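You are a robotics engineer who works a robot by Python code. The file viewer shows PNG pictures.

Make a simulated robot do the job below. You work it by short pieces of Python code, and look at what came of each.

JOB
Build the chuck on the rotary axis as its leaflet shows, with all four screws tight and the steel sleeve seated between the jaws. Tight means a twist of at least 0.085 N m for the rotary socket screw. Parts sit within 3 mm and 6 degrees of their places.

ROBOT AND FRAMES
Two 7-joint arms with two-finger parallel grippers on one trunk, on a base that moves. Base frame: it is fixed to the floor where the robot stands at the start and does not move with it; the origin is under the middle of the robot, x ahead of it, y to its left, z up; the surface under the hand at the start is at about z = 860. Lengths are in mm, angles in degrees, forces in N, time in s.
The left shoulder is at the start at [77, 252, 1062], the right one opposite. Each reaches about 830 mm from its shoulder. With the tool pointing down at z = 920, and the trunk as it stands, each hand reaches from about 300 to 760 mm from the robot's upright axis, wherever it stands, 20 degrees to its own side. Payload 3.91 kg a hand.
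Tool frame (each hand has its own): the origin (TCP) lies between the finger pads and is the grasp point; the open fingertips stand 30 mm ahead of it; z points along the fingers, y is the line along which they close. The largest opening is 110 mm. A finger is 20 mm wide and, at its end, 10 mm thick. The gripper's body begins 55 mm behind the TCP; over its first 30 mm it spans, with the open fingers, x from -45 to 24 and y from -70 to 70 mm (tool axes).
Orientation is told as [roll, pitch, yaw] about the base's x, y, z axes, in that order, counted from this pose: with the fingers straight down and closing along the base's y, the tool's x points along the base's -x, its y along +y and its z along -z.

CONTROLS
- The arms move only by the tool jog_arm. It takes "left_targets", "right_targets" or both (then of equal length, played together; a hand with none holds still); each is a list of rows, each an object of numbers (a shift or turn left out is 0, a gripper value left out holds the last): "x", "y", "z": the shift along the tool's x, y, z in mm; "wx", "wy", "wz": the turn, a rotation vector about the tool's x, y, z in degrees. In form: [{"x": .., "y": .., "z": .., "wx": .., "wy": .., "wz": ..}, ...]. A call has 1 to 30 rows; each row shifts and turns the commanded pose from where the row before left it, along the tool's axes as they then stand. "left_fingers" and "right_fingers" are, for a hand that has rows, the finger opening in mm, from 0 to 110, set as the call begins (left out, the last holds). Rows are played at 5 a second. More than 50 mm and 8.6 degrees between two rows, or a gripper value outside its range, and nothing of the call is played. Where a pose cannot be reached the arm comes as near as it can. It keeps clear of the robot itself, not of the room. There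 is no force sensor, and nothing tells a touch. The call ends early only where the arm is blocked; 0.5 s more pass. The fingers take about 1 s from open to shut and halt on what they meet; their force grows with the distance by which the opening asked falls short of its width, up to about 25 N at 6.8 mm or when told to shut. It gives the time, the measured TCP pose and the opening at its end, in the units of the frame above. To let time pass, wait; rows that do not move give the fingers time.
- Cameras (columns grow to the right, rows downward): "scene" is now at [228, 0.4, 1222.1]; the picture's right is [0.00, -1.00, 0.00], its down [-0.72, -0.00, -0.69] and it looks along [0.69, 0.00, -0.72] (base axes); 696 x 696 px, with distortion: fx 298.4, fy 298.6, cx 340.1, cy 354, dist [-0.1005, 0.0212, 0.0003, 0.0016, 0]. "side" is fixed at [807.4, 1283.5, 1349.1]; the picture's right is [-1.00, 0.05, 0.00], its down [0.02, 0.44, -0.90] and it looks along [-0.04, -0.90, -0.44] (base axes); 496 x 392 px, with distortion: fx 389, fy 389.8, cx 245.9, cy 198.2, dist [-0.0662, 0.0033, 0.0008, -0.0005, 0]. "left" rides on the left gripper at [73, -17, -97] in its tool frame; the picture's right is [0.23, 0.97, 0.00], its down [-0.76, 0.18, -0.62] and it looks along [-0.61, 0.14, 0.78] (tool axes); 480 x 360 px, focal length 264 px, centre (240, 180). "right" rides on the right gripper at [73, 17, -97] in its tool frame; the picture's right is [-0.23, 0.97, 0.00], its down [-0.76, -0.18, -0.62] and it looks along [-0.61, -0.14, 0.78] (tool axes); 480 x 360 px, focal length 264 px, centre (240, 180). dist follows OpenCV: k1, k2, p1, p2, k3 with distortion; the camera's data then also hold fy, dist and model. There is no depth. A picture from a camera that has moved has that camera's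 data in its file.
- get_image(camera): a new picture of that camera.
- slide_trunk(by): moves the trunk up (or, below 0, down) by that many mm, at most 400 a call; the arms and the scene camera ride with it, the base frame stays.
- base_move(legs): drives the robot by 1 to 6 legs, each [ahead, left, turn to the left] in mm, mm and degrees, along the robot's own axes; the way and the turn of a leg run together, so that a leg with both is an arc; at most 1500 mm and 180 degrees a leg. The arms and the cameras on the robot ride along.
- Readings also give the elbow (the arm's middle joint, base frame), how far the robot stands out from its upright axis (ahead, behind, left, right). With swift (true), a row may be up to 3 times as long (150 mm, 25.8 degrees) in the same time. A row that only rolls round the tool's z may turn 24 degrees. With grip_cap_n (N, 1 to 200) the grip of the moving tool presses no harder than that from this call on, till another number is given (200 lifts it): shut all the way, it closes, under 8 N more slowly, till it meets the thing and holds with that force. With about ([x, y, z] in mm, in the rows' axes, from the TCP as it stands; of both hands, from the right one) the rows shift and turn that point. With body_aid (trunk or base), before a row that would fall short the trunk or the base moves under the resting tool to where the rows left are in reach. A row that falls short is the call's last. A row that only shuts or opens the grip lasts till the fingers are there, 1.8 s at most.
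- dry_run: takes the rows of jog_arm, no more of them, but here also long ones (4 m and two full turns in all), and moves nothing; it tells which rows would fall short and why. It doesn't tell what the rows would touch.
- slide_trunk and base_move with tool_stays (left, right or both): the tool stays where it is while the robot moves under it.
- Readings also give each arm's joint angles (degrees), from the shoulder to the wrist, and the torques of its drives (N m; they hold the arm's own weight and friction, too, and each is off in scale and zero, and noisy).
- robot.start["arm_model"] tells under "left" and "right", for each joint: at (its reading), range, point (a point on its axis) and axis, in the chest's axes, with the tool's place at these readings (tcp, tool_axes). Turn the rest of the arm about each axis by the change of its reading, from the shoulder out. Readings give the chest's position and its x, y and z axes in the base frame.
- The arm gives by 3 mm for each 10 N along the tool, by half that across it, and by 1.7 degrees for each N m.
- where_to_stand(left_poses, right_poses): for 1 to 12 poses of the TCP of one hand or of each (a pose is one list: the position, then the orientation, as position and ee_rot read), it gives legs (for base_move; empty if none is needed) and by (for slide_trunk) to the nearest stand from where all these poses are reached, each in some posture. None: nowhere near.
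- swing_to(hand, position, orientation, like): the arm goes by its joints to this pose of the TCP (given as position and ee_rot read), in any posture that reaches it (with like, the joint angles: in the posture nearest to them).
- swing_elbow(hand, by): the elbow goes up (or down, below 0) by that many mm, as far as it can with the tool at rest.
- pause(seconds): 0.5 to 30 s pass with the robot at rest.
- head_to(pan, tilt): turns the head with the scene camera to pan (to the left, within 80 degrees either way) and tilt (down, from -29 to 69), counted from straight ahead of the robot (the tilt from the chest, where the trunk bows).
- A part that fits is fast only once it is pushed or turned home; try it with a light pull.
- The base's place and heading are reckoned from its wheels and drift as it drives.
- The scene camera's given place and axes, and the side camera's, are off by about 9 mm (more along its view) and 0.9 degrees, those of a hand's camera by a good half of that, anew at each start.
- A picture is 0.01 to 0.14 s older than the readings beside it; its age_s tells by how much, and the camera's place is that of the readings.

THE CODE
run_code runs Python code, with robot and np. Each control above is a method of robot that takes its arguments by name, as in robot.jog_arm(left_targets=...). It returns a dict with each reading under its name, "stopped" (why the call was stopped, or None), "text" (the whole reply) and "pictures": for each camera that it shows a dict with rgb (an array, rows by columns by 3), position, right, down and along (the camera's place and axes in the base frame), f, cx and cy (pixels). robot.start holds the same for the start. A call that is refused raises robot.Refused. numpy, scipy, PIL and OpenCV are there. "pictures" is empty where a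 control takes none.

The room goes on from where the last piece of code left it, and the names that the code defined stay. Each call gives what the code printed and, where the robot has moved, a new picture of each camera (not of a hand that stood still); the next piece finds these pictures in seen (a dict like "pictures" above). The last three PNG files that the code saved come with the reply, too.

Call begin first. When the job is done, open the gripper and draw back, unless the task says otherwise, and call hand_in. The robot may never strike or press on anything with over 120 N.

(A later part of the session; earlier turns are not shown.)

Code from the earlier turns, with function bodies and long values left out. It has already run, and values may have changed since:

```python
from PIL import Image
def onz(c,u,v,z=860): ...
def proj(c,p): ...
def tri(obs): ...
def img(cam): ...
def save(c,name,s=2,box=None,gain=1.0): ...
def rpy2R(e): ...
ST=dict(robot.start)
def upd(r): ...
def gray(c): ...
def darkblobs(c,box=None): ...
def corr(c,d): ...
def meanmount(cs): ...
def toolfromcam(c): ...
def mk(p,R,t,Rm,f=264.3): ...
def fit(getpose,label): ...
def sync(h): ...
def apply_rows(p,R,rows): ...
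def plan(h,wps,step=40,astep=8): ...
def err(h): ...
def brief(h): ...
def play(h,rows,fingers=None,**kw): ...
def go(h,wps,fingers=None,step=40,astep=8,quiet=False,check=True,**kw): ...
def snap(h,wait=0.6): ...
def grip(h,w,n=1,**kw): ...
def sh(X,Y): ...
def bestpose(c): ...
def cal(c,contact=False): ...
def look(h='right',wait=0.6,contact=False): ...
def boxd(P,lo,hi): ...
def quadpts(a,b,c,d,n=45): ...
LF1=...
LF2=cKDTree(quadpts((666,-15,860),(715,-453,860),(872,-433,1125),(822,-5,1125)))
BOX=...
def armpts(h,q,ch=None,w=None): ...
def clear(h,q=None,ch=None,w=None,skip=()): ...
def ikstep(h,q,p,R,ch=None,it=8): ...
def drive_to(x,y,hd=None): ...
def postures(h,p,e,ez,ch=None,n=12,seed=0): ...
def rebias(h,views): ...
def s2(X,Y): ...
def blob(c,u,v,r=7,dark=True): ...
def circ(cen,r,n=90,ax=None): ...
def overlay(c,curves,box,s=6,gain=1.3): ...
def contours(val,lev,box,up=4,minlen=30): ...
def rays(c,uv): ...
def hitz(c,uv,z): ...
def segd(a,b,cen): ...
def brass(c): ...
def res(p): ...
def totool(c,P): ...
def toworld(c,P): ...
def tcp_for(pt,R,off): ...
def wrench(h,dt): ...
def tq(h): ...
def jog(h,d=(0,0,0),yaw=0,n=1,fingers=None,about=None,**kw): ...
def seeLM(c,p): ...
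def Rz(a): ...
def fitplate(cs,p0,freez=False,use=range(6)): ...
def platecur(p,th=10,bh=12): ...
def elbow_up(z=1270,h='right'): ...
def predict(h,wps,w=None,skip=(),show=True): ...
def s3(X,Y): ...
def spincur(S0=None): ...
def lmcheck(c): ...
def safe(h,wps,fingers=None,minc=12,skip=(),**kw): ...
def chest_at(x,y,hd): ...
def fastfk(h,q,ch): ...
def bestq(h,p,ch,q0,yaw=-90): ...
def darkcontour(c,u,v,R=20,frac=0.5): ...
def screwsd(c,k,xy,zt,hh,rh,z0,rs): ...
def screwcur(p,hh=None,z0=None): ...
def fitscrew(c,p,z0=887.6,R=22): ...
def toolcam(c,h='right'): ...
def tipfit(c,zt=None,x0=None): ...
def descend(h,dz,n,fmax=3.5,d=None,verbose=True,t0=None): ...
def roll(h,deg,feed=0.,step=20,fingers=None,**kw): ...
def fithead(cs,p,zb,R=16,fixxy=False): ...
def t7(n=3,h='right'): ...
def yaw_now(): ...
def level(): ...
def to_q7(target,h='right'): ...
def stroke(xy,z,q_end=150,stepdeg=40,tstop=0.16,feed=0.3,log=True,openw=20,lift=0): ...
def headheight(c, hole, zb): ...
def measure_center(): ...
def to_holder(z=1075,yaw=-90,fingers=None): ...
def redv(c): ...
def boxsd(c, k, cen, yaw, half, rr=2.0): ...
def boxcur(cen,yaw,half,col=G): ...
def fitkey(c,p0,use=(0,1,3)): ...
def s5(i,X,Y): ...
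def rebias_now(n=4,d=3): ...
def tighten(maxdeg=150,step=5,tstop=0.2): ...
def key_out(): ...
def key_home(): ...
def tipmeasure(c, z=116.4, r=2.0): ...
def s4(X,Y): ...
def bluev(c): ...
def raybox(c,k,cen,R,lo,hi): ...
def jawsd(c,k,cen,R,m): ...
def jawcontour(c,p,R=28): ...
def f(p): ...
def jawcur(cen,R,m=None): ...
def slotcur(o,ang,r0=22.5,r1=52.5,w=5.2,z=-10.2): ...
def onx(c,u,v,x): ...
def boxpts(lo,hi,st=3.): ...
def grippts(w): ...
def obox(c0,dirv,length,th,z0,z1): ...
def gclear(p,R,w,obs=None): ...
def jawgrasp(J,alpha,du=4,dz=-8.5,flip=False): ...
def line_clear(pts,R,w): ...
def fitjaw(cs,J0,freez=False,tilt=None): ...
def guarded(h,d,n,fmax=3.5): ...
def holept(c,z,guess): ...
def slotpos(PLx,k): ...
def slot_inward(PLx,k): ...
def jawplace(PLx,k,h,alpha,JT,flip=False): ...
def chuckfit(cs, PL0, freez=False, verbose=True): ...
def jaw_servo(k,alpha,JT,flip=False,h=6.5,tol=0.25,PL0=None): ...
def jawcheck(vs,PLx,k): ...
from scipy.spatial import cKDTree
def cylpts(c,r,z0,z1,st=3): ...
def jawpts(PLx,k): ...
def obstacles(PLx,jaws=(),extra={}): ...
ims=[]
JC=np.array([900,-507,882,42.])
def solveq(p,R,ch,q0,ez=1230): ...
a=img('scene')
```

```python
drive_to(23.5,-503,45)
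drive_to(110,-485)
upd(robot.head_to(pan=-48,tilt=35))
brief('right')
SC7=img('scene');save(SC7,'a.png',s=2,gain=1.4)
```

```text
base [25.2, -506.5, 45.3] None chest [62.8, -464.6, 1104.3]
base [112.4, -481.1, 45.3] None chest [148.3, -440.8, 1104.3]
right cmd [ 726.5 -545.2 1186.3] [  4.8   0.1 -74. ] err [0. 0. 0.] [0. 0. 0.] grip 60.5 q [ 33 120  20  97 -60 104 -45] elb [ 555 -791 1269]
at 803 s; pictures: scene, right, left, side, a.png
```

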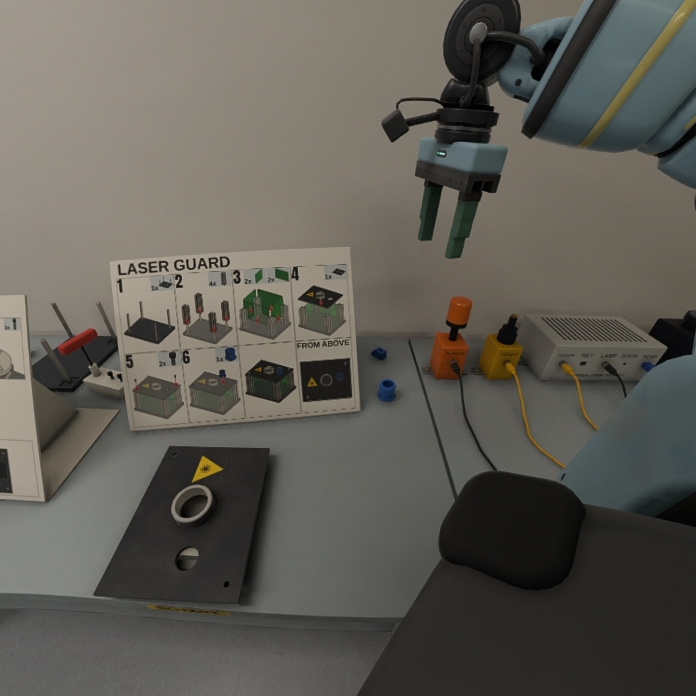

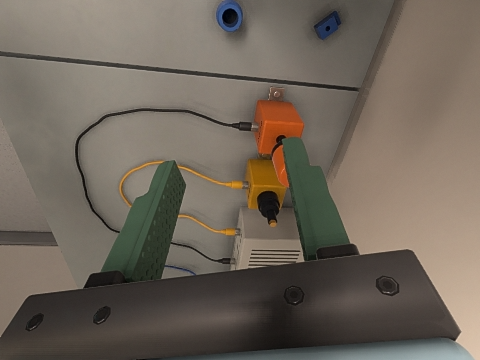

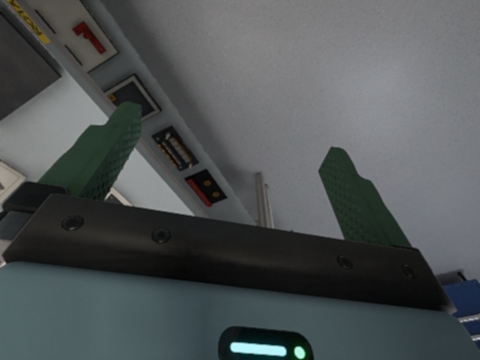

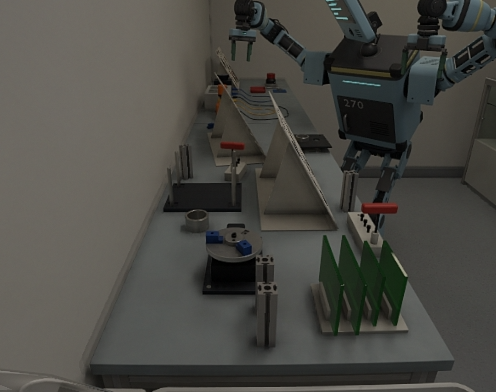

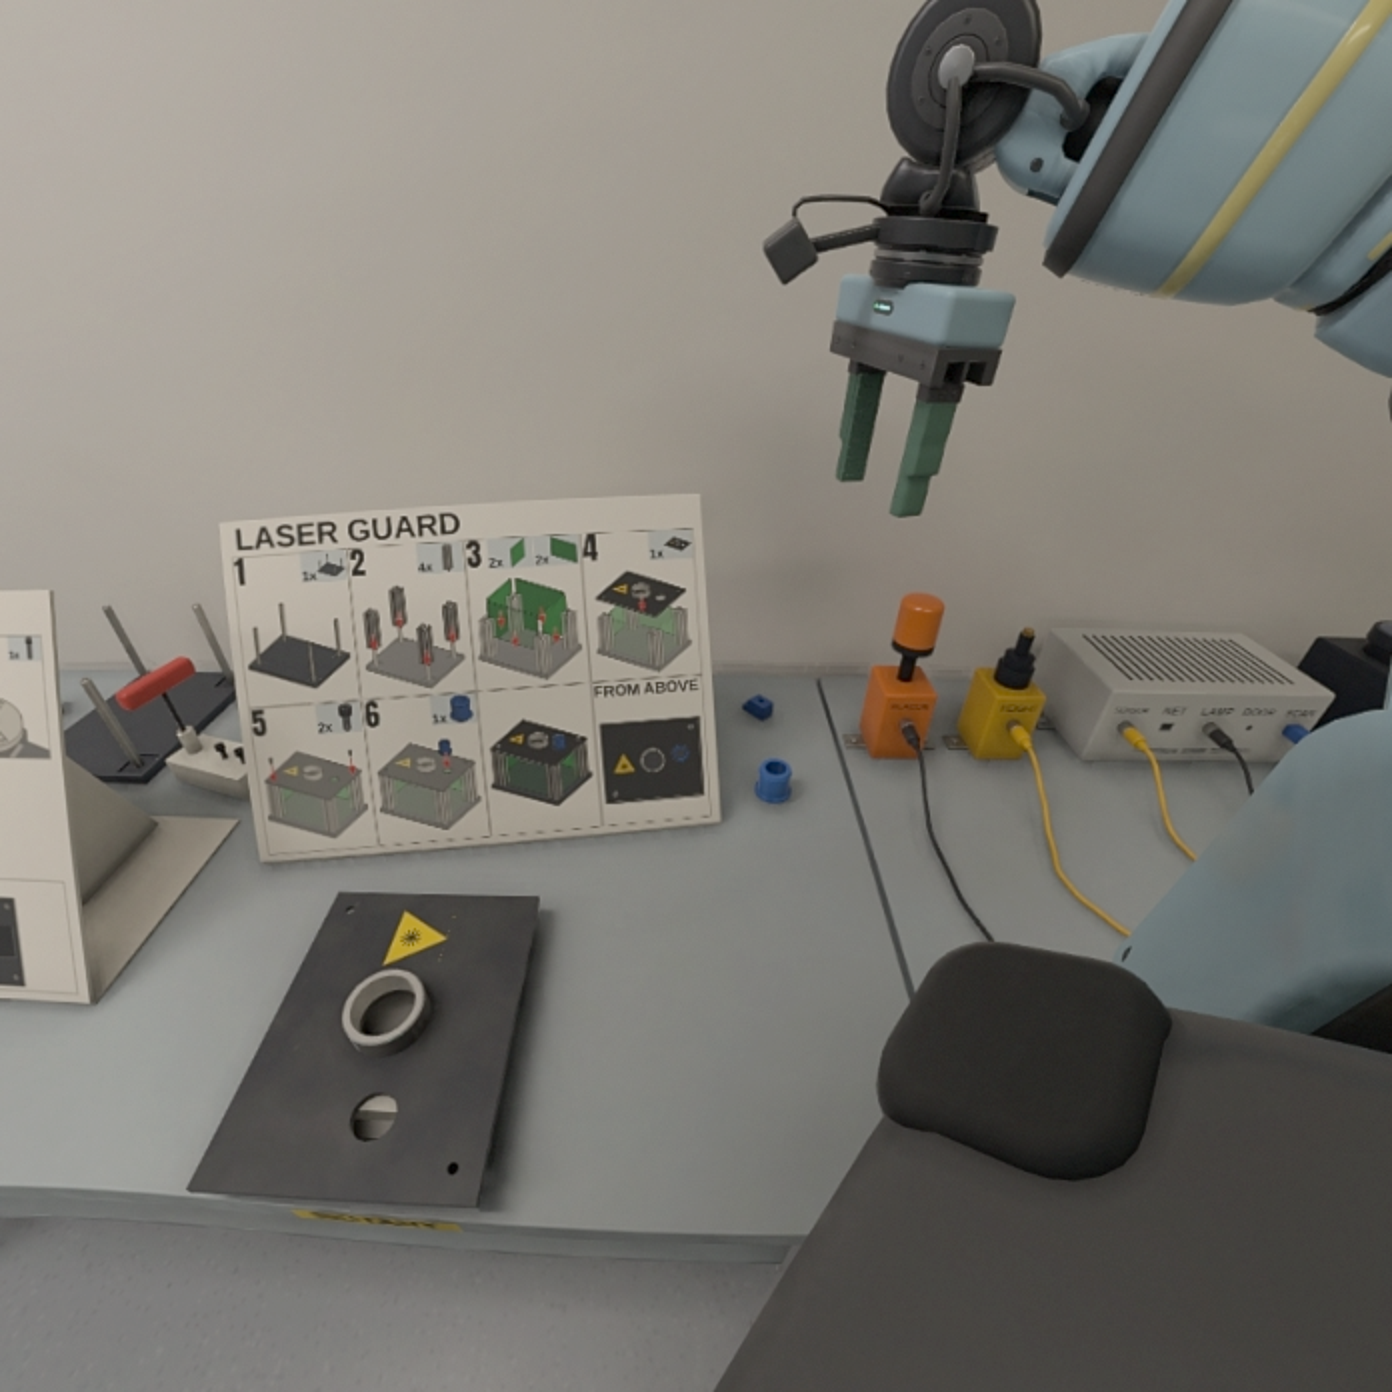

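```python
c=look();p=onz(c,*blob(c,326,29,r=3),882);print(p)
OFF=np.r_[p[:2]-JC[:2],0];print(OFF)
CV=[]
for P_,e in (([730,-540,1180],[0,0,-10]),([740,-610,1170],[0,0,15]),([800,-530,1180],[0,0,-45])):
    safe('right',[(P_,e)],fingers=100,step=25);CV.append(look())
rebias('right',CV)
Image.fromarray(np.vstack([np.hstack([overlay(c,[],np.array([0,0,480,360]),s=2,gain=1.3) for c in CV[:2]]),np.hstack([overlay(CV[2],[],np.array([0,0,480,360]),s=2,gain=1.3)]*2)])).save('a.png')
```

```text
[ 870.9 -506.3  882. ]
[-29.1   0.7   0. ]
right cmd [ 730. -540. 1180.] [  0.   0. -10.] err [ 0.2  1.  -0.1] [-0.1 -0.3  0.1] grip 100.4 q [  29  121   21   94  -57  105 -110] elb [ 564 -779 1276] 
TOO NEAR {'joint6': (2, 'limit')}
Traceback (most recent call last):
  File "code141", line 5, in <module>
    safe('right',[(P_,e)],fingers=100,step=25);CV.append(look())
    ~~~~^^^^^^^^^^^^^^^^^^^^^^^^^^^^^^^^^^^^^^
  File "code65", line 5, in safe
    if bad: print('TOO NEAR',bad);raise RuntimeError('near')
                                  ^^^^^^^^^^^^^^^^^^^^^^^^^^
RuntimeError: near
at 807 s; pictures: scene, right, side
```

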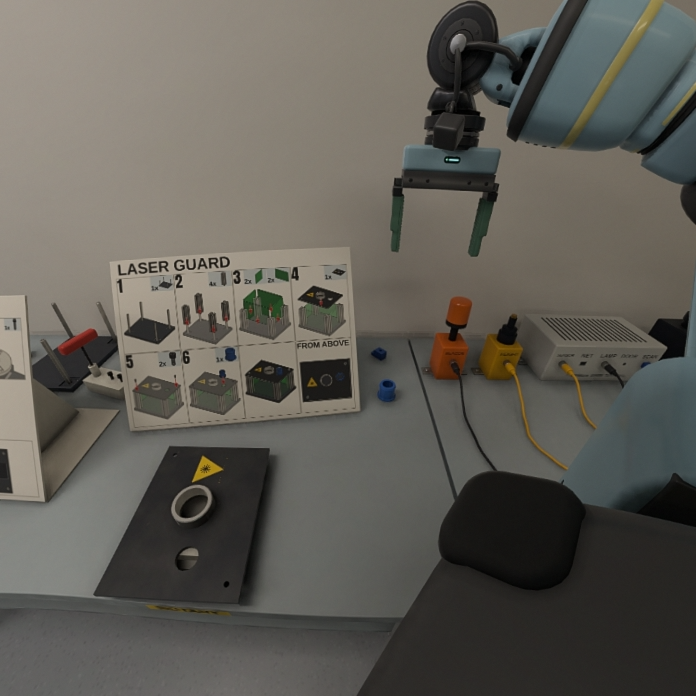

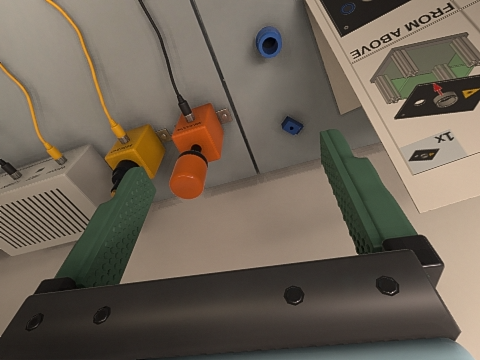

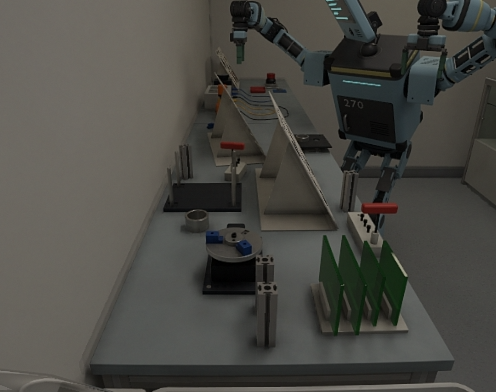

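```python
for P_,e in (([740,-590,1125],[0,-8,10]),([790,-530,1140],[0,0,-25])):
    safe('right',[(P_,e)],fingers=100,step=25,minc=20);CV.append(look())
rebias('right',CV)
ims=[overlay(c,[],np.array([0,0,480,300]),s=2,gain=1.3) for c in CV]
Image.fromarray(np.vstack([np.hstack(ims[:2]),np.hstack([ims[2],ims[2]*0])])).save('a.png')
```

```text
TOO NEAR {'joint6': (3, 'limit')}
Traceback (most recent call last):
  File "code142", line 2, in <module>
    safe('right',[(P_,e)],fingers=100,step=25,minc=20);CV.append(look())
    ~~~~^^^^^^^^^^^^^^^^^^^^^^^^^^^^^^^^^^^^^^^^^^^^^^
  File "code65", line 5, in safe
    if bad: print('TOO NEAR',bad);raise RuntimeError('near')
                                  ^^^^^^^^^^^^^^^^^^^^^^^^^^
RuntimeError: near
at 807 s; pictures: none, as the robot has not moved
```

```python
for P_,e in (([730,-560,1100],[0,0,10]),([740,-575,1100],[0,-15,10]),([790,-530,1120],[0,0,-25]),([790,-540,1100],[0,0,-35])):
    predict('right',[(P_,e)],w=100)
```

```text
pred q [  35  107   16  105  -68  105 -125] elb [ 579. -814. 1200.] ikerr 0.0 {'orange': (54, 'finger')}
pred q [  59   92    6  114  -87  113 -123] elb [ 590. -825. 1120.] ikerr 0.1 {'orange': (45, 'finger'), 'joint6': (2, 'limit')}
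pred q [  18  121   18   87  -59   95 -103] elb [ 584. -756. 1266.] ikerr 0.0 {'leaf2': (38, 'finger')}
pred q [ 21 119  15  90 -61  93 -92] elb [ 583. -767. 1257.] ikerr 0.0 {'leaf2': (47, 'finger'), 'orange': (45, 'finger')}
at 807 s; pictures: none, as the robot has not moved
```

```python
for P_,e in (([720,-565,1100],[0,0,10]),([790,-540,1105],[0,0,-35])):
    safe('right',[(P_,e)],fingers=90,step=25,minc=20);CV.append(look())
rebias('right',CV)
ims=[overlay(c,[],np.array([0,0,480,300]),s=2,gain=1.3) for c in CV]
Image.fromarray(np.vstack([np.hstack(ims[:2]),np.hstack([ims[2],ims[2]*0])])).save('a.png')
```

```text
right cmd [ 720. -565. 1100.] [ 0.  0. 10.] err [ 1.2 -1.  -0.7] [0.3 0.2 0.1] grip 90.5 q [  42  111    6  107  -64  100 -127] elb [ 563 -822 1218] 
right cmd [ 790. -540. 1105.] [  0.   0. -35.] err [ 0.7  0.  -0.8] [ 0.1 -0.1  0.1] grip 90.5 q [ 22 123  10  89 -57  90 -95] elb [ 574 -759 1273] 
bias [ 0.31  0.34 -0.42] [ 0.07  0.05 -0.07] [-0.1   0.03  0.07]
at 811 s; pictures: scene, right, side, a.png
```

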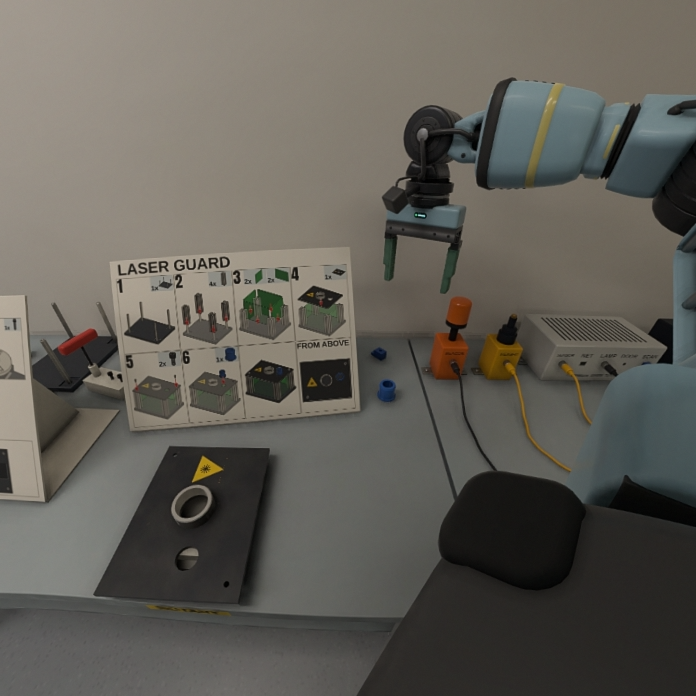

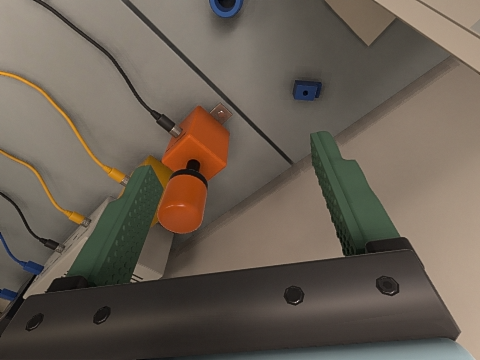

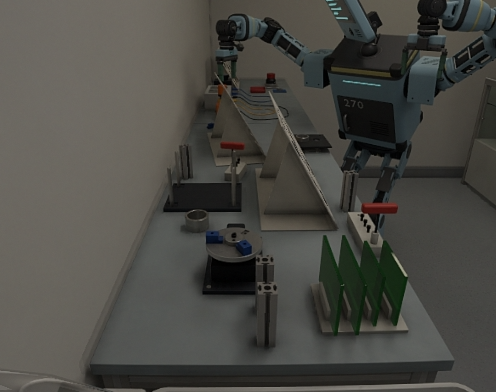

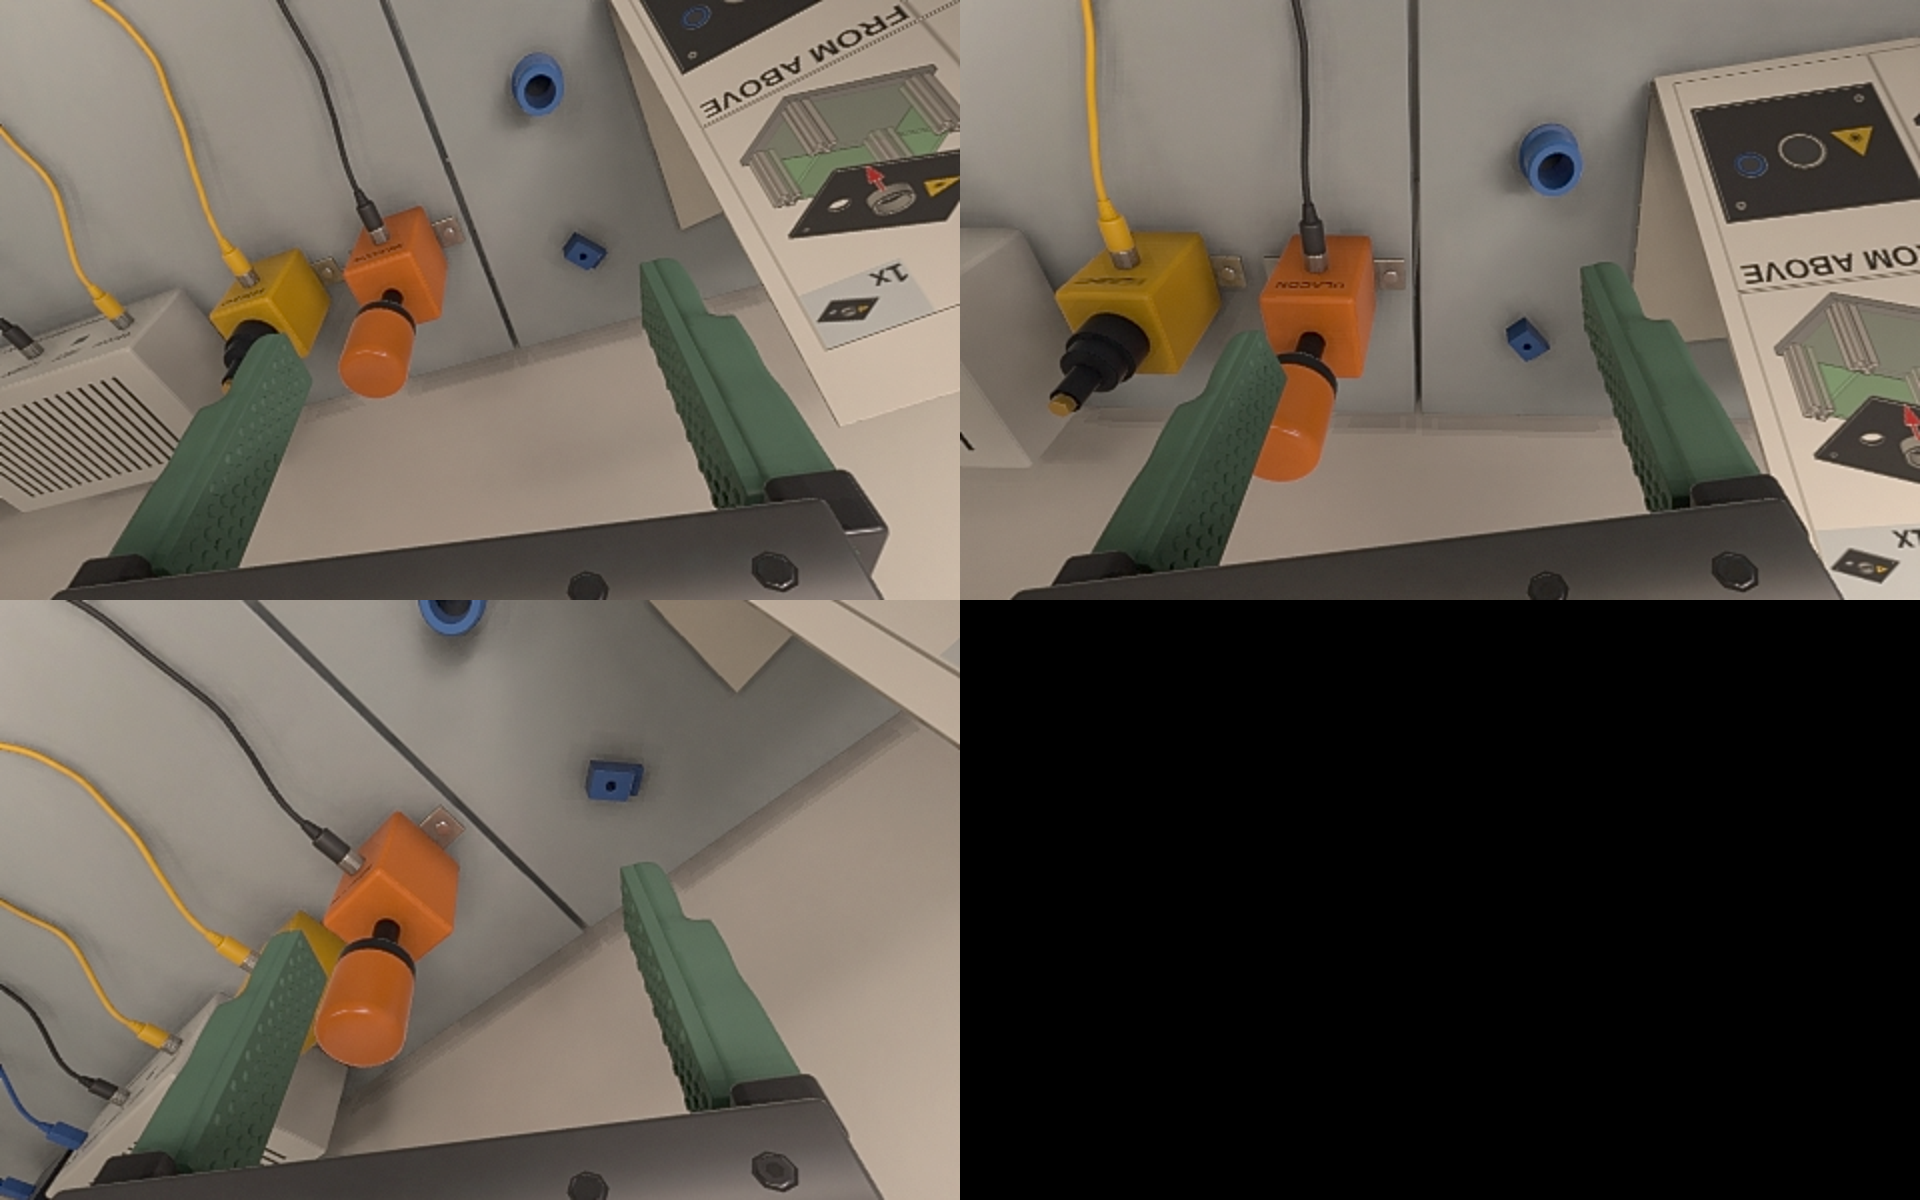

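```python
def px(i,x,y): return (CV[i],(x-(960 if i==1 else 0))/2-0.25,(y-(600 if i==2 else 0))/2-0.25)
ob=[px(0,583,257),px(1,1527,347),px(2,611,786)];ob=[(c,*blob(c,u,v,r=4)) for c,u,v in ob]
t=tri(ob);print('hole',t)
JC2=fitjaw(CV,np.r_[t[0][:2],882,42.])
print('lamp top',tri([px(0,372,368),px(1,1285,450),px(2,360,1030)]))
print('lamp stem',tri([px(0,393,295),px(1,1312,340),px(2,388,928)]))
print('box top corner',tri([px(0,441,315),px(1,1363,375),px(2,456,925)]))
print('wall',[onz(*px(*a),861).round() for a in((0,516,346),(0,640,314),(0,760,285),(1,1418,411),(1,1600,416),(2,585,929),(2,890,718))])
print('leaf bottom',onz(*px(1,1653,78),862),'foot',tri([px(0,681,228),px(2,737,692)]))
# the leaflet's edge line
p0=onz(*px(1,1653,78),862)
print('corner 1/4',tri([px(0,824,349),(SC7,692/2,528/2)]),'top',tri([px(0,839,425),(SC7,699/2,494/2)]))
print('panel pt',tri([px(0,703,126),px(1,1738,291)]))
print('bush',tri([px(0,538,92),px(1,1555,172)]))
ims=[]
for c in CV:
    u,v=proj(c,JC2[:3]);b=np.array([u-25,v-25,u+25,v+25]).astype(int)
    ims.append(overlay(c,jawcur(JC2[:3],Rz(JC2[3])),b,s=10,gain=1.6))
Image.fromarray(np.hstack(ims)).save('a.png')
```

```text
hole (array([ 870.34, -506.21,  883.77]), [array([ 0.2, -0.5]), array([-0.5,  0.6]), array([ 0. , -0.3])])
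jaw [ 870.64 -507.05  882.     37.32] 0.59 hole [array([ 872.05, -506.86]), array([ 870.66, -505.17]), array([ 871.32, -506.65])]
lamp top (array([ 810.14, -637.32, 1033.43]), [array([ 2.1, -0.2]), array([-2.2,  0.3]), array([-0.9, -0.2])])
lamp stem (array([ 813.72, -642.27,  943.56]), [array([0.1, 0.1]), array([-0.4,  0.4]), array([-0. , -0.6])])
box top corner (array([ 844.89, -617.24,  939.55]), [array([ 0.9, -0.7]), array([-0.7,  0.1]), array([-0.2,  0.7])])
wall [array([ 953., -595.,  861.]), array([ 962., -475.,  861.]), array([ 973., -370.,  861.]), array([ 953., -594.,  861.]), array([ 966., -434.,  861.]), array([ 954., -595.,  861.]), array([ 971., -371.,  861.])]
leaf bottom [ 699.43 -439.7   862.  ] foot (array([ 894.71, -423.43,  853.71]), [array([-0.1,  0. ]), array([ 0.1, -0.1])])
corner 1/4 (array([ 825.13, -425.29, 1103.42]), [array([-2.2, -0.6]), array([-0.7, -0.6])]) top (array([ 840.18, -432.26, 1129.76]), [array([-2.3, -0.8]), array([-0.7, -0.6])])
panel pt (array([ 766.31, -425.75,  984.59]), [array([ 0.1, -0.4]), array([-0.3,  0.3])])
bush (array([ 735.48, -498.96,  904.36]), [array([ 0.1, -0.6]), array([-0.4,  0.6])])
at 811 s; pictures: a.png
```

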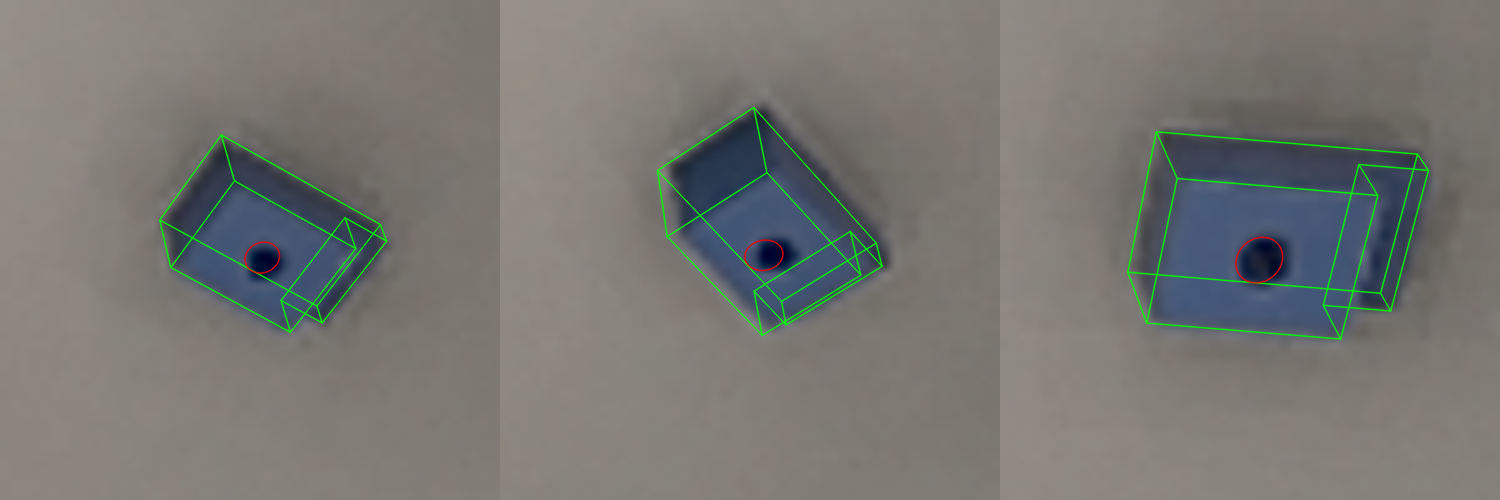

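```python
MAP0=dict(BOX=dict(BOX),LF1=LF1,LF2=LF2)
e0=np.array([699,-440,860.]);e1=np.array([852,-432,1132.]);wd=np.array([-0.02,1,0])
LF2=cKDTree(np.array([e0+(e1-e0)*s+wd*t for s in np.linspace(0,1,80) for t in np.r_[np.arange(0,60,4),np.arange(60,430,10)]]))
BOX={'wall':((955,-3000,0),(1200,3000,3000)),'lamp':((790,-662,940),(834,-618,1042)),'orange':((782,-678,860),(847,-615,942)),'bush':((718,-517,860),(753,-481,906)),'yellow':((780,-780,860),(850,-700,1010))}
OFF=np.zeros(3)
OC={'wall':cKDTree(np.array([[960+(y+500)*0.083-1,y,z] for y in np.arange(-700,-300,4.) for z in np.arange(861,1250,4.)])),'leaf':LF2,
    'lamp':cKDTree(cylpts((812,-640),23,945,1042)),'box':cKDTree(boxpts(*BOX['orange'])),'bush':cKDTree(cylpts((735,-499),18,861,906))}
JC2=np.array([871.,-506.5,882,37.5])
for a,fl,du in((-10,False,0),(-15,False,0),(-20,False,0),(20,True,1)):
    p,R=jawgrasp(JC2,a,du=du,flip=fl);print(a,fl,{k:(float(v[0]),v[1]) for k,v in gclear(p,R,26,OC).items() if v[0]<60})
pg,Rg=jawgrasp(JC2,-15,du=1)
for d in([0,0,25],[-5,-10,50],[-15,-20,100],[-30,-25,150],[-50,-25,200]):
    print(d,{k:(float(v[0]),v[1]) for k,v in gclear(pg+d,Rg,26,OC).items() if v[0]<60})
W=[([770,-535,1105],[0,-5,10]),(pg+[-50,-25,200],Rg),(pg+[-15,-20,100],Rg),(pg+[0,0,25],Rg),(pg,Rg)]
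for i in(2,3,5): predict('right',W[:i],w=26)
```

```text
-10 False {'wall': (18.3, 'body'), 'leaf': (35.4, 'body'), 'lamp': (35.0, 'wrist'), 'box': (36.4, 'cam'), 'bush': (57.5, 'cam')}
-15 False {'wall': (24.3, 'body'), 'leaf': (34.8, 'body'), 'lamp': (20.8, 'wrist'), 'box': (32.2, 'cam'), 'bush': (49.3, 'cam')}
-20 False {'wall': (30.3, 'body'), 'leaf': (33.7, 'body'), 'lamp': (8.4, 'wrist'), 'box': (31.9, 'cam'), 'bush': (41.8, 'cam')}
20 True {'wall': (1.8, 'cam'), 'leaf': (36.1, 'body'), 'lamp': (8.9, 'wrist'), 'box': (12.6, 'body'), 'bush': (37.7, 'body')}
[0, 0, 25] {'wall': (23.5, 'body'), 'leaf': (26.4, 'body'), 'lamp': (27.0, 'wrist'), 'box': (43.1, 'cam')}
[-5, -10, 50] {'wall': (27.6, 'body'), 'leaf': (24.5, 'body'), 'lamp': (22.4, 'wrist')}
[-15, -20, 100] {'wall': (36.8, 'body'), 'leaf': (26.4, 'body'), 'lamp': (37.5, 'body')}
[-30, -25, 150] {'wall': (51.3, 'body'), 'leaf': (38.0, 'body'), 'lamp': (59.0, 'finger')}
[-50, -25, 200] {}
pred q [  27  110   17   95  -73   87 -162] elb [ 585. -797. 1216.] ikerr 0.0 {'leaf2': (57, 'body')}
pred q [  15  107   15   93  -78   74 -164] elb [ 603. -789. 1187.] ikerr 0.0 {'leaf2': (24, 'body'), 'wall': (40, 'body'), 'lamp': (30, 'body')}
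pred q [  -5  110   17   91  -78   56 -163] elb [ 626. -756. 1179.] ikerr 0.2 {'leaf2': (21, 'body'), 'wall': (25, 'body'), 'lamp': (11, 'fore'), 'orange': (41, 'cam'), 'bush': (57, 'cam')}
at 811 s; pictures: none, as the robot has not moved
```

```python
Jm=JC2.copy();Jm[3]=27.5
pg,Rg=jawgrasp(Jm,-10,du=1)
for d in([0,0,0],[0,0,25],[-5,-8,50],[-15,-20,100],[-30,-25,150],[-50,-25,200]):
    print(d,{k:(float(v[0]),v[1]) for k,v in gclear(pg+d,Rg,38,OC).items() if v[0]<60})
safe('right',[([780,-540,1105],[0,-5,5]),(pg+[-50,-25,200],Rg)],fingers=38,step=20,minc=18)
elbow_up(1255);brief('right')
safe('right',[(pg+[-30,-25,150],Rg),(pg+[-15,-20,100],Rg)],step=12,minc=18)
c=look();print(holept(c,882,JC2[:3]))
predict('right',[(pg+[-5,-8,50],Rg),(pg+[0,0,25],Rg),(pg,Rg)])
```

```text
[0, 0, 0] {'wall': (24.0, 'body'), 'leaf': (31.7, 'body'), 'lamp': (37.6, 'wrist'), 'box': (38.8, 'body'), 'bush': (51.5, 'cam')}
[0, 0, 25] {'wall': (24.0, 'body'), 'leaf': (25.5, 'body'), 'lamp': (40.5, 'wrist'), 'box': (51.8, 'body')}
[-5, -8, 50] {'wall': (28.4, 'body'), 'leaf': (23.5, 'body'), 'lamp': (36.7, 'wrist')}
[-15, -20, 100] {'wall': (37.3, 'body'), 'leaf': (21.7, 'body'), 'lamp': (33.9, 'body')}
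[-30, -25, 150] {'wall': (51.8, 'body'), 'leaf': (23.4, 'body'), 'lamp': (55.1, 'finger')}
[-50, -25, 200] {'leaf': (54.3, 'body')}
right cmd [ 817.3 -533.4 1103. ] [  0.  -10.   27.5] err [-0.1  0.5 -1. ] [-0.1  0.2 -0. ] grip 38.5 q [  21  116   18   90  -69   88 -154] elb [ 590 -778 1241] 
right cmd [ 817.3 -533.4 1103. ] [  0.  -10.   27.5] err [-0.1  0.5 -1. ] [-0.1  0.2 -0. ] grip 38.5 q [  21  116   18   90  -69   88 -154] elb [ 590 -778 1241] 
right cmd [ 852.3 -528.4 1003. ] [  0.  -10.   27.5] err [-0.2 -0.4  0.8] [-0.   0.1 -0.1] grip 38.5 q [   8  113   17   89  -73   75 -156] elb [ 611 -765 1210] 
  near now {'leaf2': (19, 'body'), 'lamp': (29, 'body')}
(array([ 870.92, -505.56,  882.  ]), (np.float64(249.9145899893504), np.float64(103.71480298189562)))
pred q [  -9  115   19   87  -73   60 -154] elb [ 634. -732. 1191.] ikerr 0.2 {'leaf2': (19, 'body'), 'wall': (26, 'body'), 'lamp': (23, 'fore'), 'orange': (40, 'body'), 'bush': (58, 'cam')}
at 816 s; pictures: scene, right, side
```

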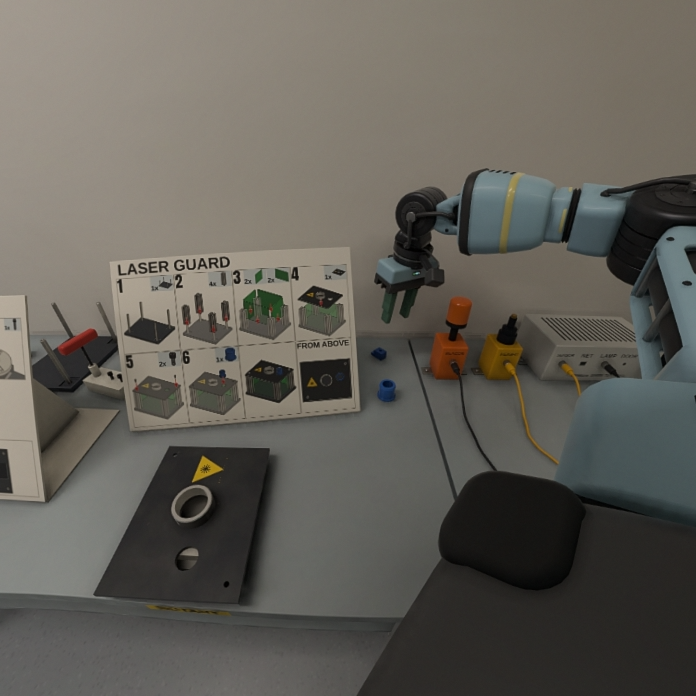

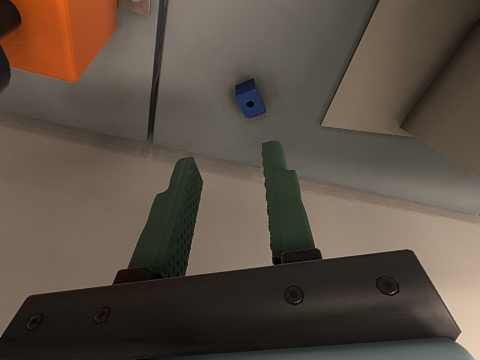

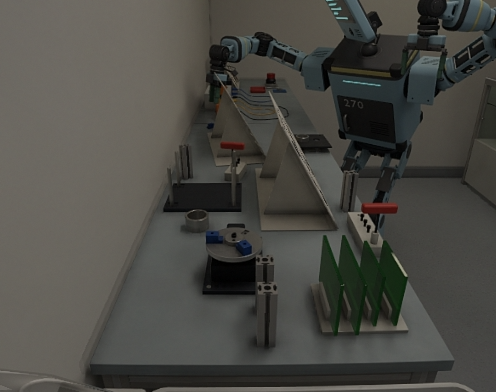

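```python
print([onz(c,u,v,861).round() for u,v in((100,136),(320,184),(400,200))],'gusset',[onz(c,u,v,863).round() for u,v in((400,126),(440,75))])
c_hi=c
safe('right',[(pg+[-5,-8,50],Rg),(pg+[0,0,25],Rg)],step=8,minc=15)
vs=rebias_now(d=2)
c=look();print(holept(c,882,JC2[:3]))
J=fitjaw([c,c_hi],JC2)
u,v=proj(c,J[:3]);Image.fromarray(overlay(c,jawcur(J[:3],Rz(J[3])),np.array([u-60,v-60,u+60,v+60]).astype(int),s=7,gain=1.6)).save('a.png')
```

```text
[array([ 957., -643.,  861.]), array([ 977., -379.,  861.]), array([ 983., -251.,  861.])] gusset [array([ 871., -342.,  863.]), array([ 816., -345.,  863.])]
right cmd [ 867.3 -508.4  928. ] [  0.  -10.   27.5] err [ 2.2  1.2 -1.4] [-0.   0.1 -0.1] grip 38.5 q [  -7  116   19   86  -72   63 -155] elb [ 631 -735 1200] 
  near now {'leaf2': (26, 'body'), 'wall': (24, 'body')}
bias [ 0.41  0.19 -0.03] [-0.03  0.07 -0.1 ] [0.02 0.07 0.1 ]
(array([ 871.79, -506.09,  882.  ]), (np.float64(230.07280022929208), np.float64(143.78632846087703)))
jaw [ 871.3  -506.52  882.     35.36] 0.52 hole [array([ 871.79, -506.1 ]), array([ 870.93, -505.57])]
at 822 s; pictures: scene, right, side, a.png
```

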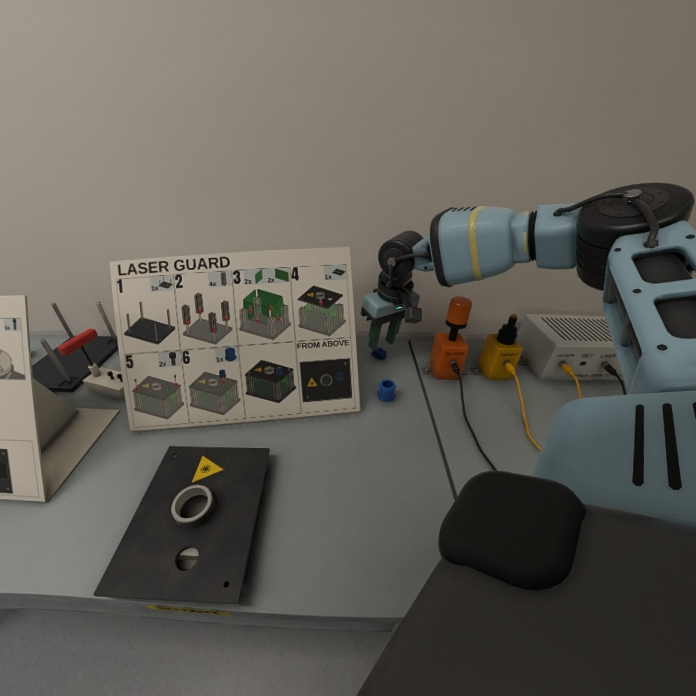

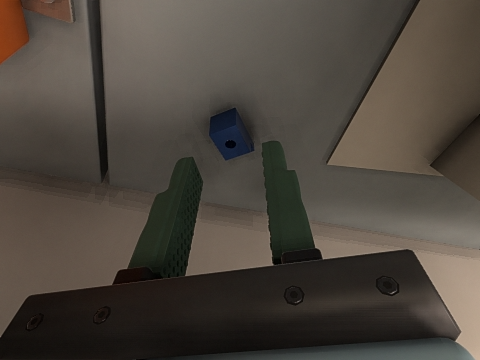

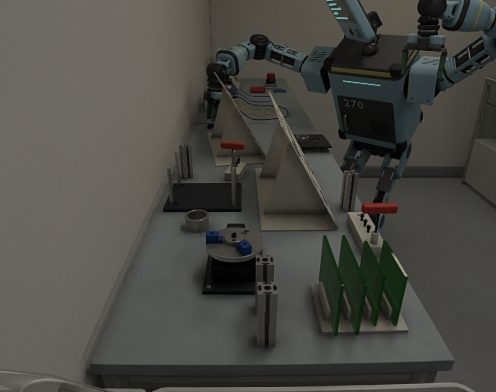

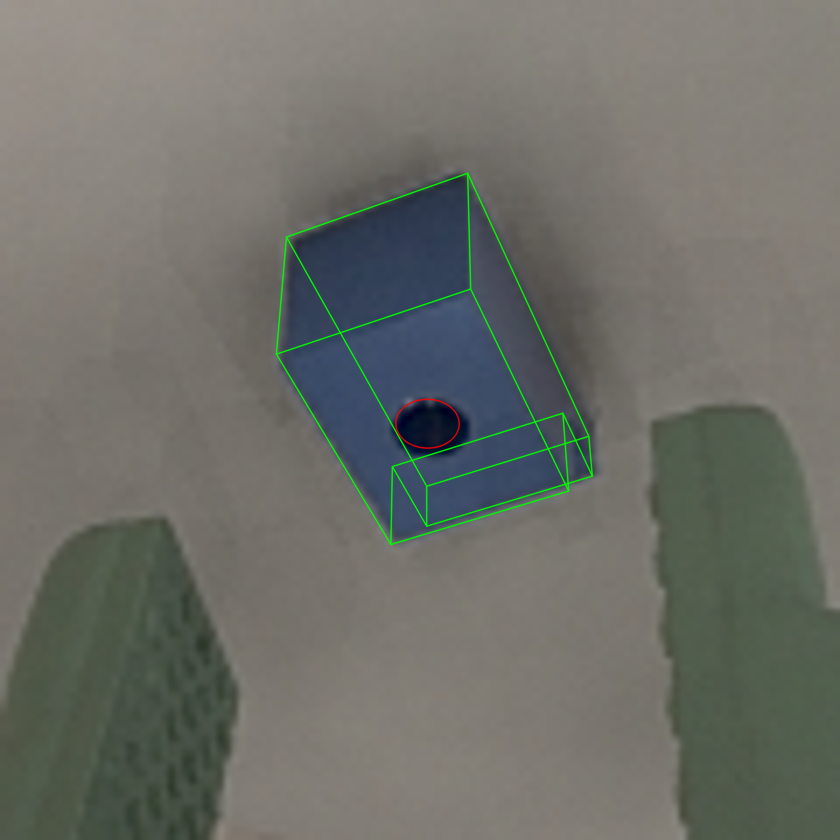

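```python
JC2=np.array([871.6,-506.3,882,35.3])
pg,Rg=jawgrasp(JC2,-10,du=1)
safe('right',[(pg+[0,0,25],Rg)],fingers=30,step=5,astep=2.5,minc=15)
assert ST['right_elbow'][2]>1185
ok=guarded('right',[0,0,-25],8);brief('right');print({k:v for k,v in clear('right').items() if v[0]<50})
c=look();hp=holept(c,882,JC2[:3]);print(hp,totool(c,hp[0]))
```

```text
right cmd [ 868.2 -508.7  928. ] [  0.  -10.   35.3] err [ 0.1  1.1 -1.5] [ 0.1  0.1 -0.2] grip 30.3 q [  -7  114   20   86  -71   63 -164] elb [ 629 -736 1195] 
  near now {'wall': (18, 'body')}
[-0.7 -1.1  0.3] [ 0.2  0.6 -0.4] [-0.5 -0.2 -0. ] [ 2.5  1.6 -0. ] [-1.9 -1.2  0.3] [ 0.2  0.2 -0.5] [-0.8 -0.9  0.4] 
right cmd [ 868.2 -508.7  903. ] [  0.  -10.   35.3] err [ 0.  -0.3 -0.4] [ 0.1  0.1 -0.2] grip 30.3 q [ -10  114   20   86  -72   60 -164] elb [ 634 -735 1188] 
{'leaf2': (32, 'fore'), 'wall': (18, 'body'), 'lamp': (21, 'fore'), 'orange': (49, 'body')}
(array([ 871.37, -506.06,  882.  ]), (np.float64(230.46632792651943), np.float64(172.50728942739886))) [[-0.34  0.36 21.29]]
at 828 s; pictures: scene, right, side
```

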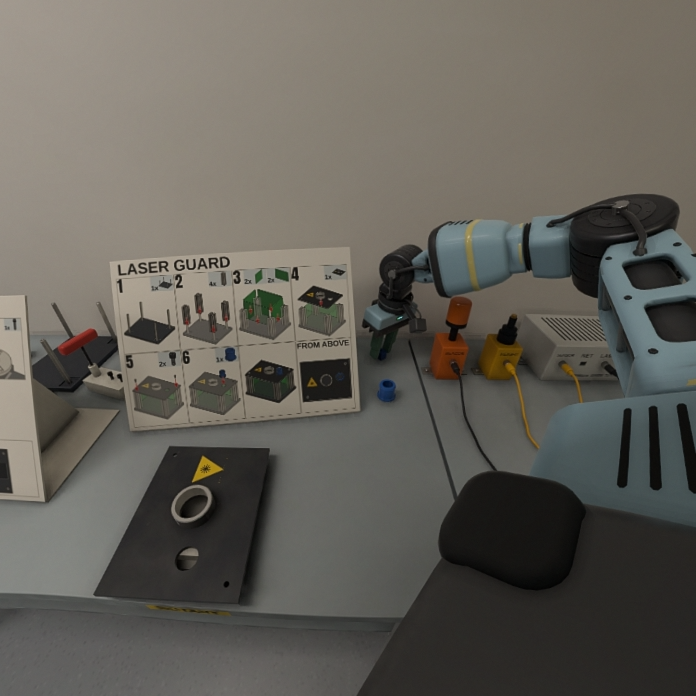

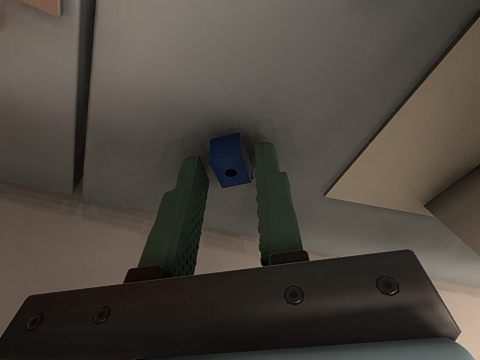

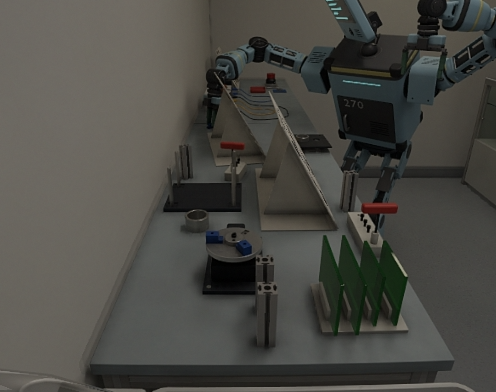

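```python
print(grip('right',21),grip('right',6,n=3))
JTc=np.array([-0.34,0.3,21.3]);RJ=Rg.T@Rz(JC2[3])
p1,R1=jawgrasp(Jm,-10,du=1)
jog('right',[0,0,12],n=3)
safe('right',[(p1+[0,0,25],R1),(p1+[-5,-8,50],R1),(p1+[-15,-20,100],R1),(p1+[-30,-25,150],R1),(p1+[-60,-25,190],R1)],step=12,astep=4,minc=14)
safe('right',[([720,-545,1080],[0,-10,0]),([630,-530,1020],[0,-10,-20])],step=20,minc=20)
```

```text
21.3 17.4
right cmd [ 807.3 -533.4 1093. ] [  0.  -10.   27.5] err [-0.2  0.9 -1.4] [-0.  -0.1 -0. ] grip 17.4 q [  24  115   15   94  -70   87 -152] elb [ 586 -785 1237] 
right cmd [ 630. -530. 1020.] [  0. -10. -20.] err [ 0.3  0.7 -0.6] [-0.2 -0.2  0.2] grip 17.4 q [ 44 113   0 136 -74  87 -72] elb [ 556 -822 1227]
at 837 s; pictures: scene, right, side
```

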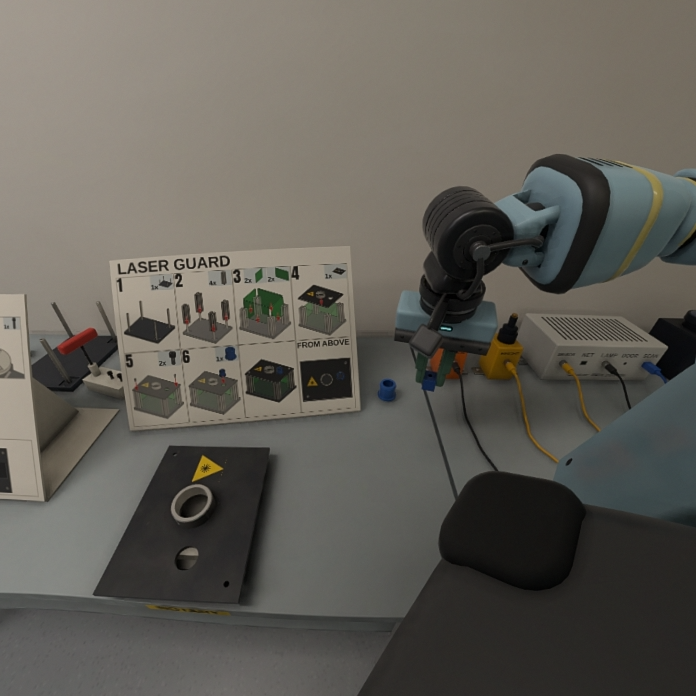

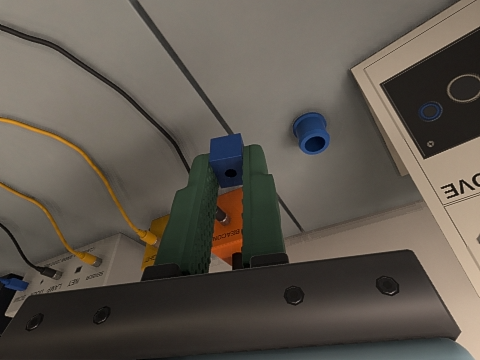

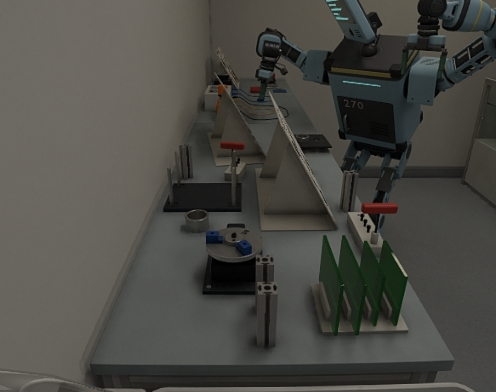

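```python
JD=np.array([650,-510,882,-20.])
Rd_=Rz(JD[3])@rpy2R([0,-10,0]);pd=JD[:3]-Rd_@JTc
pr,Rr=jawgrasp(JD,10,du=1,flip=True)
W=[(pd+[0,0,10],Rd_),(pd+[0,0,70],Rd_),(pd+[0,0,70],[0,0,-110]),(pr+[0,0,60],Rr),(pr,Rr)]
for i in(1,3,5): predict('right',W[:i],w=26)
safe('right',[(pd+[0,0,40],Rd_),(pd+[0,0,7],Rd_)],step=15,minc=20)
o=descend('right',1,12,fmax=3)
```

```text
pred q [ 19 110   3 136 -92  74 -65] elb [ 598. -789. 1200.] ikerr 0.0 {'leaf2': (59, 'body'), 'bush': (54, 'finger')}
pred q [ 32 117  -2 129 -69  73  11] elb [ 570. -797. 1242.] ikerr 0.2 {'leaf2': (59, 'body'), 'bush': (54, 'finger')}
pred q [ 15 133  -7 136 -85  48 116] elb [ 575. -717. 1304.] ikerr 0.0 {'leaf2': (59, 'body'), 'bush': (54, 'finger')}
right cmd [ 646.1 -508.9  909.9] [  0. -10. -20.] err [-0.  -0.1 -2.1] [-0.2 -0.2  0.3] grip 17.4 q [ 18 110   3 136 -92  74 -64] elb [ 598 -789 1200] 
z908.9 ez-1.1 F(0.0 0.0 0.0) | z907.9 ez-1.7 F(-0.1 1.0 -0.7) | z906.9 ez-1.7 F(0.5 0.0 -0.1) | z905.9 ez-1.3 F(0.0 0.7 -0.9) | z904.9 ez-1.2 F(0.1 0.8 -1.0) | z903.9 ez-0.2 F(-0.1 -0.3 -0.4) | z902.9 ez-0.3 F(-0.6 1.0 -0.9) | z901.9 ez0.6 F(-0.4 3.0 -6.9) | contact
at 843 s; pictures: scene, right, side
```

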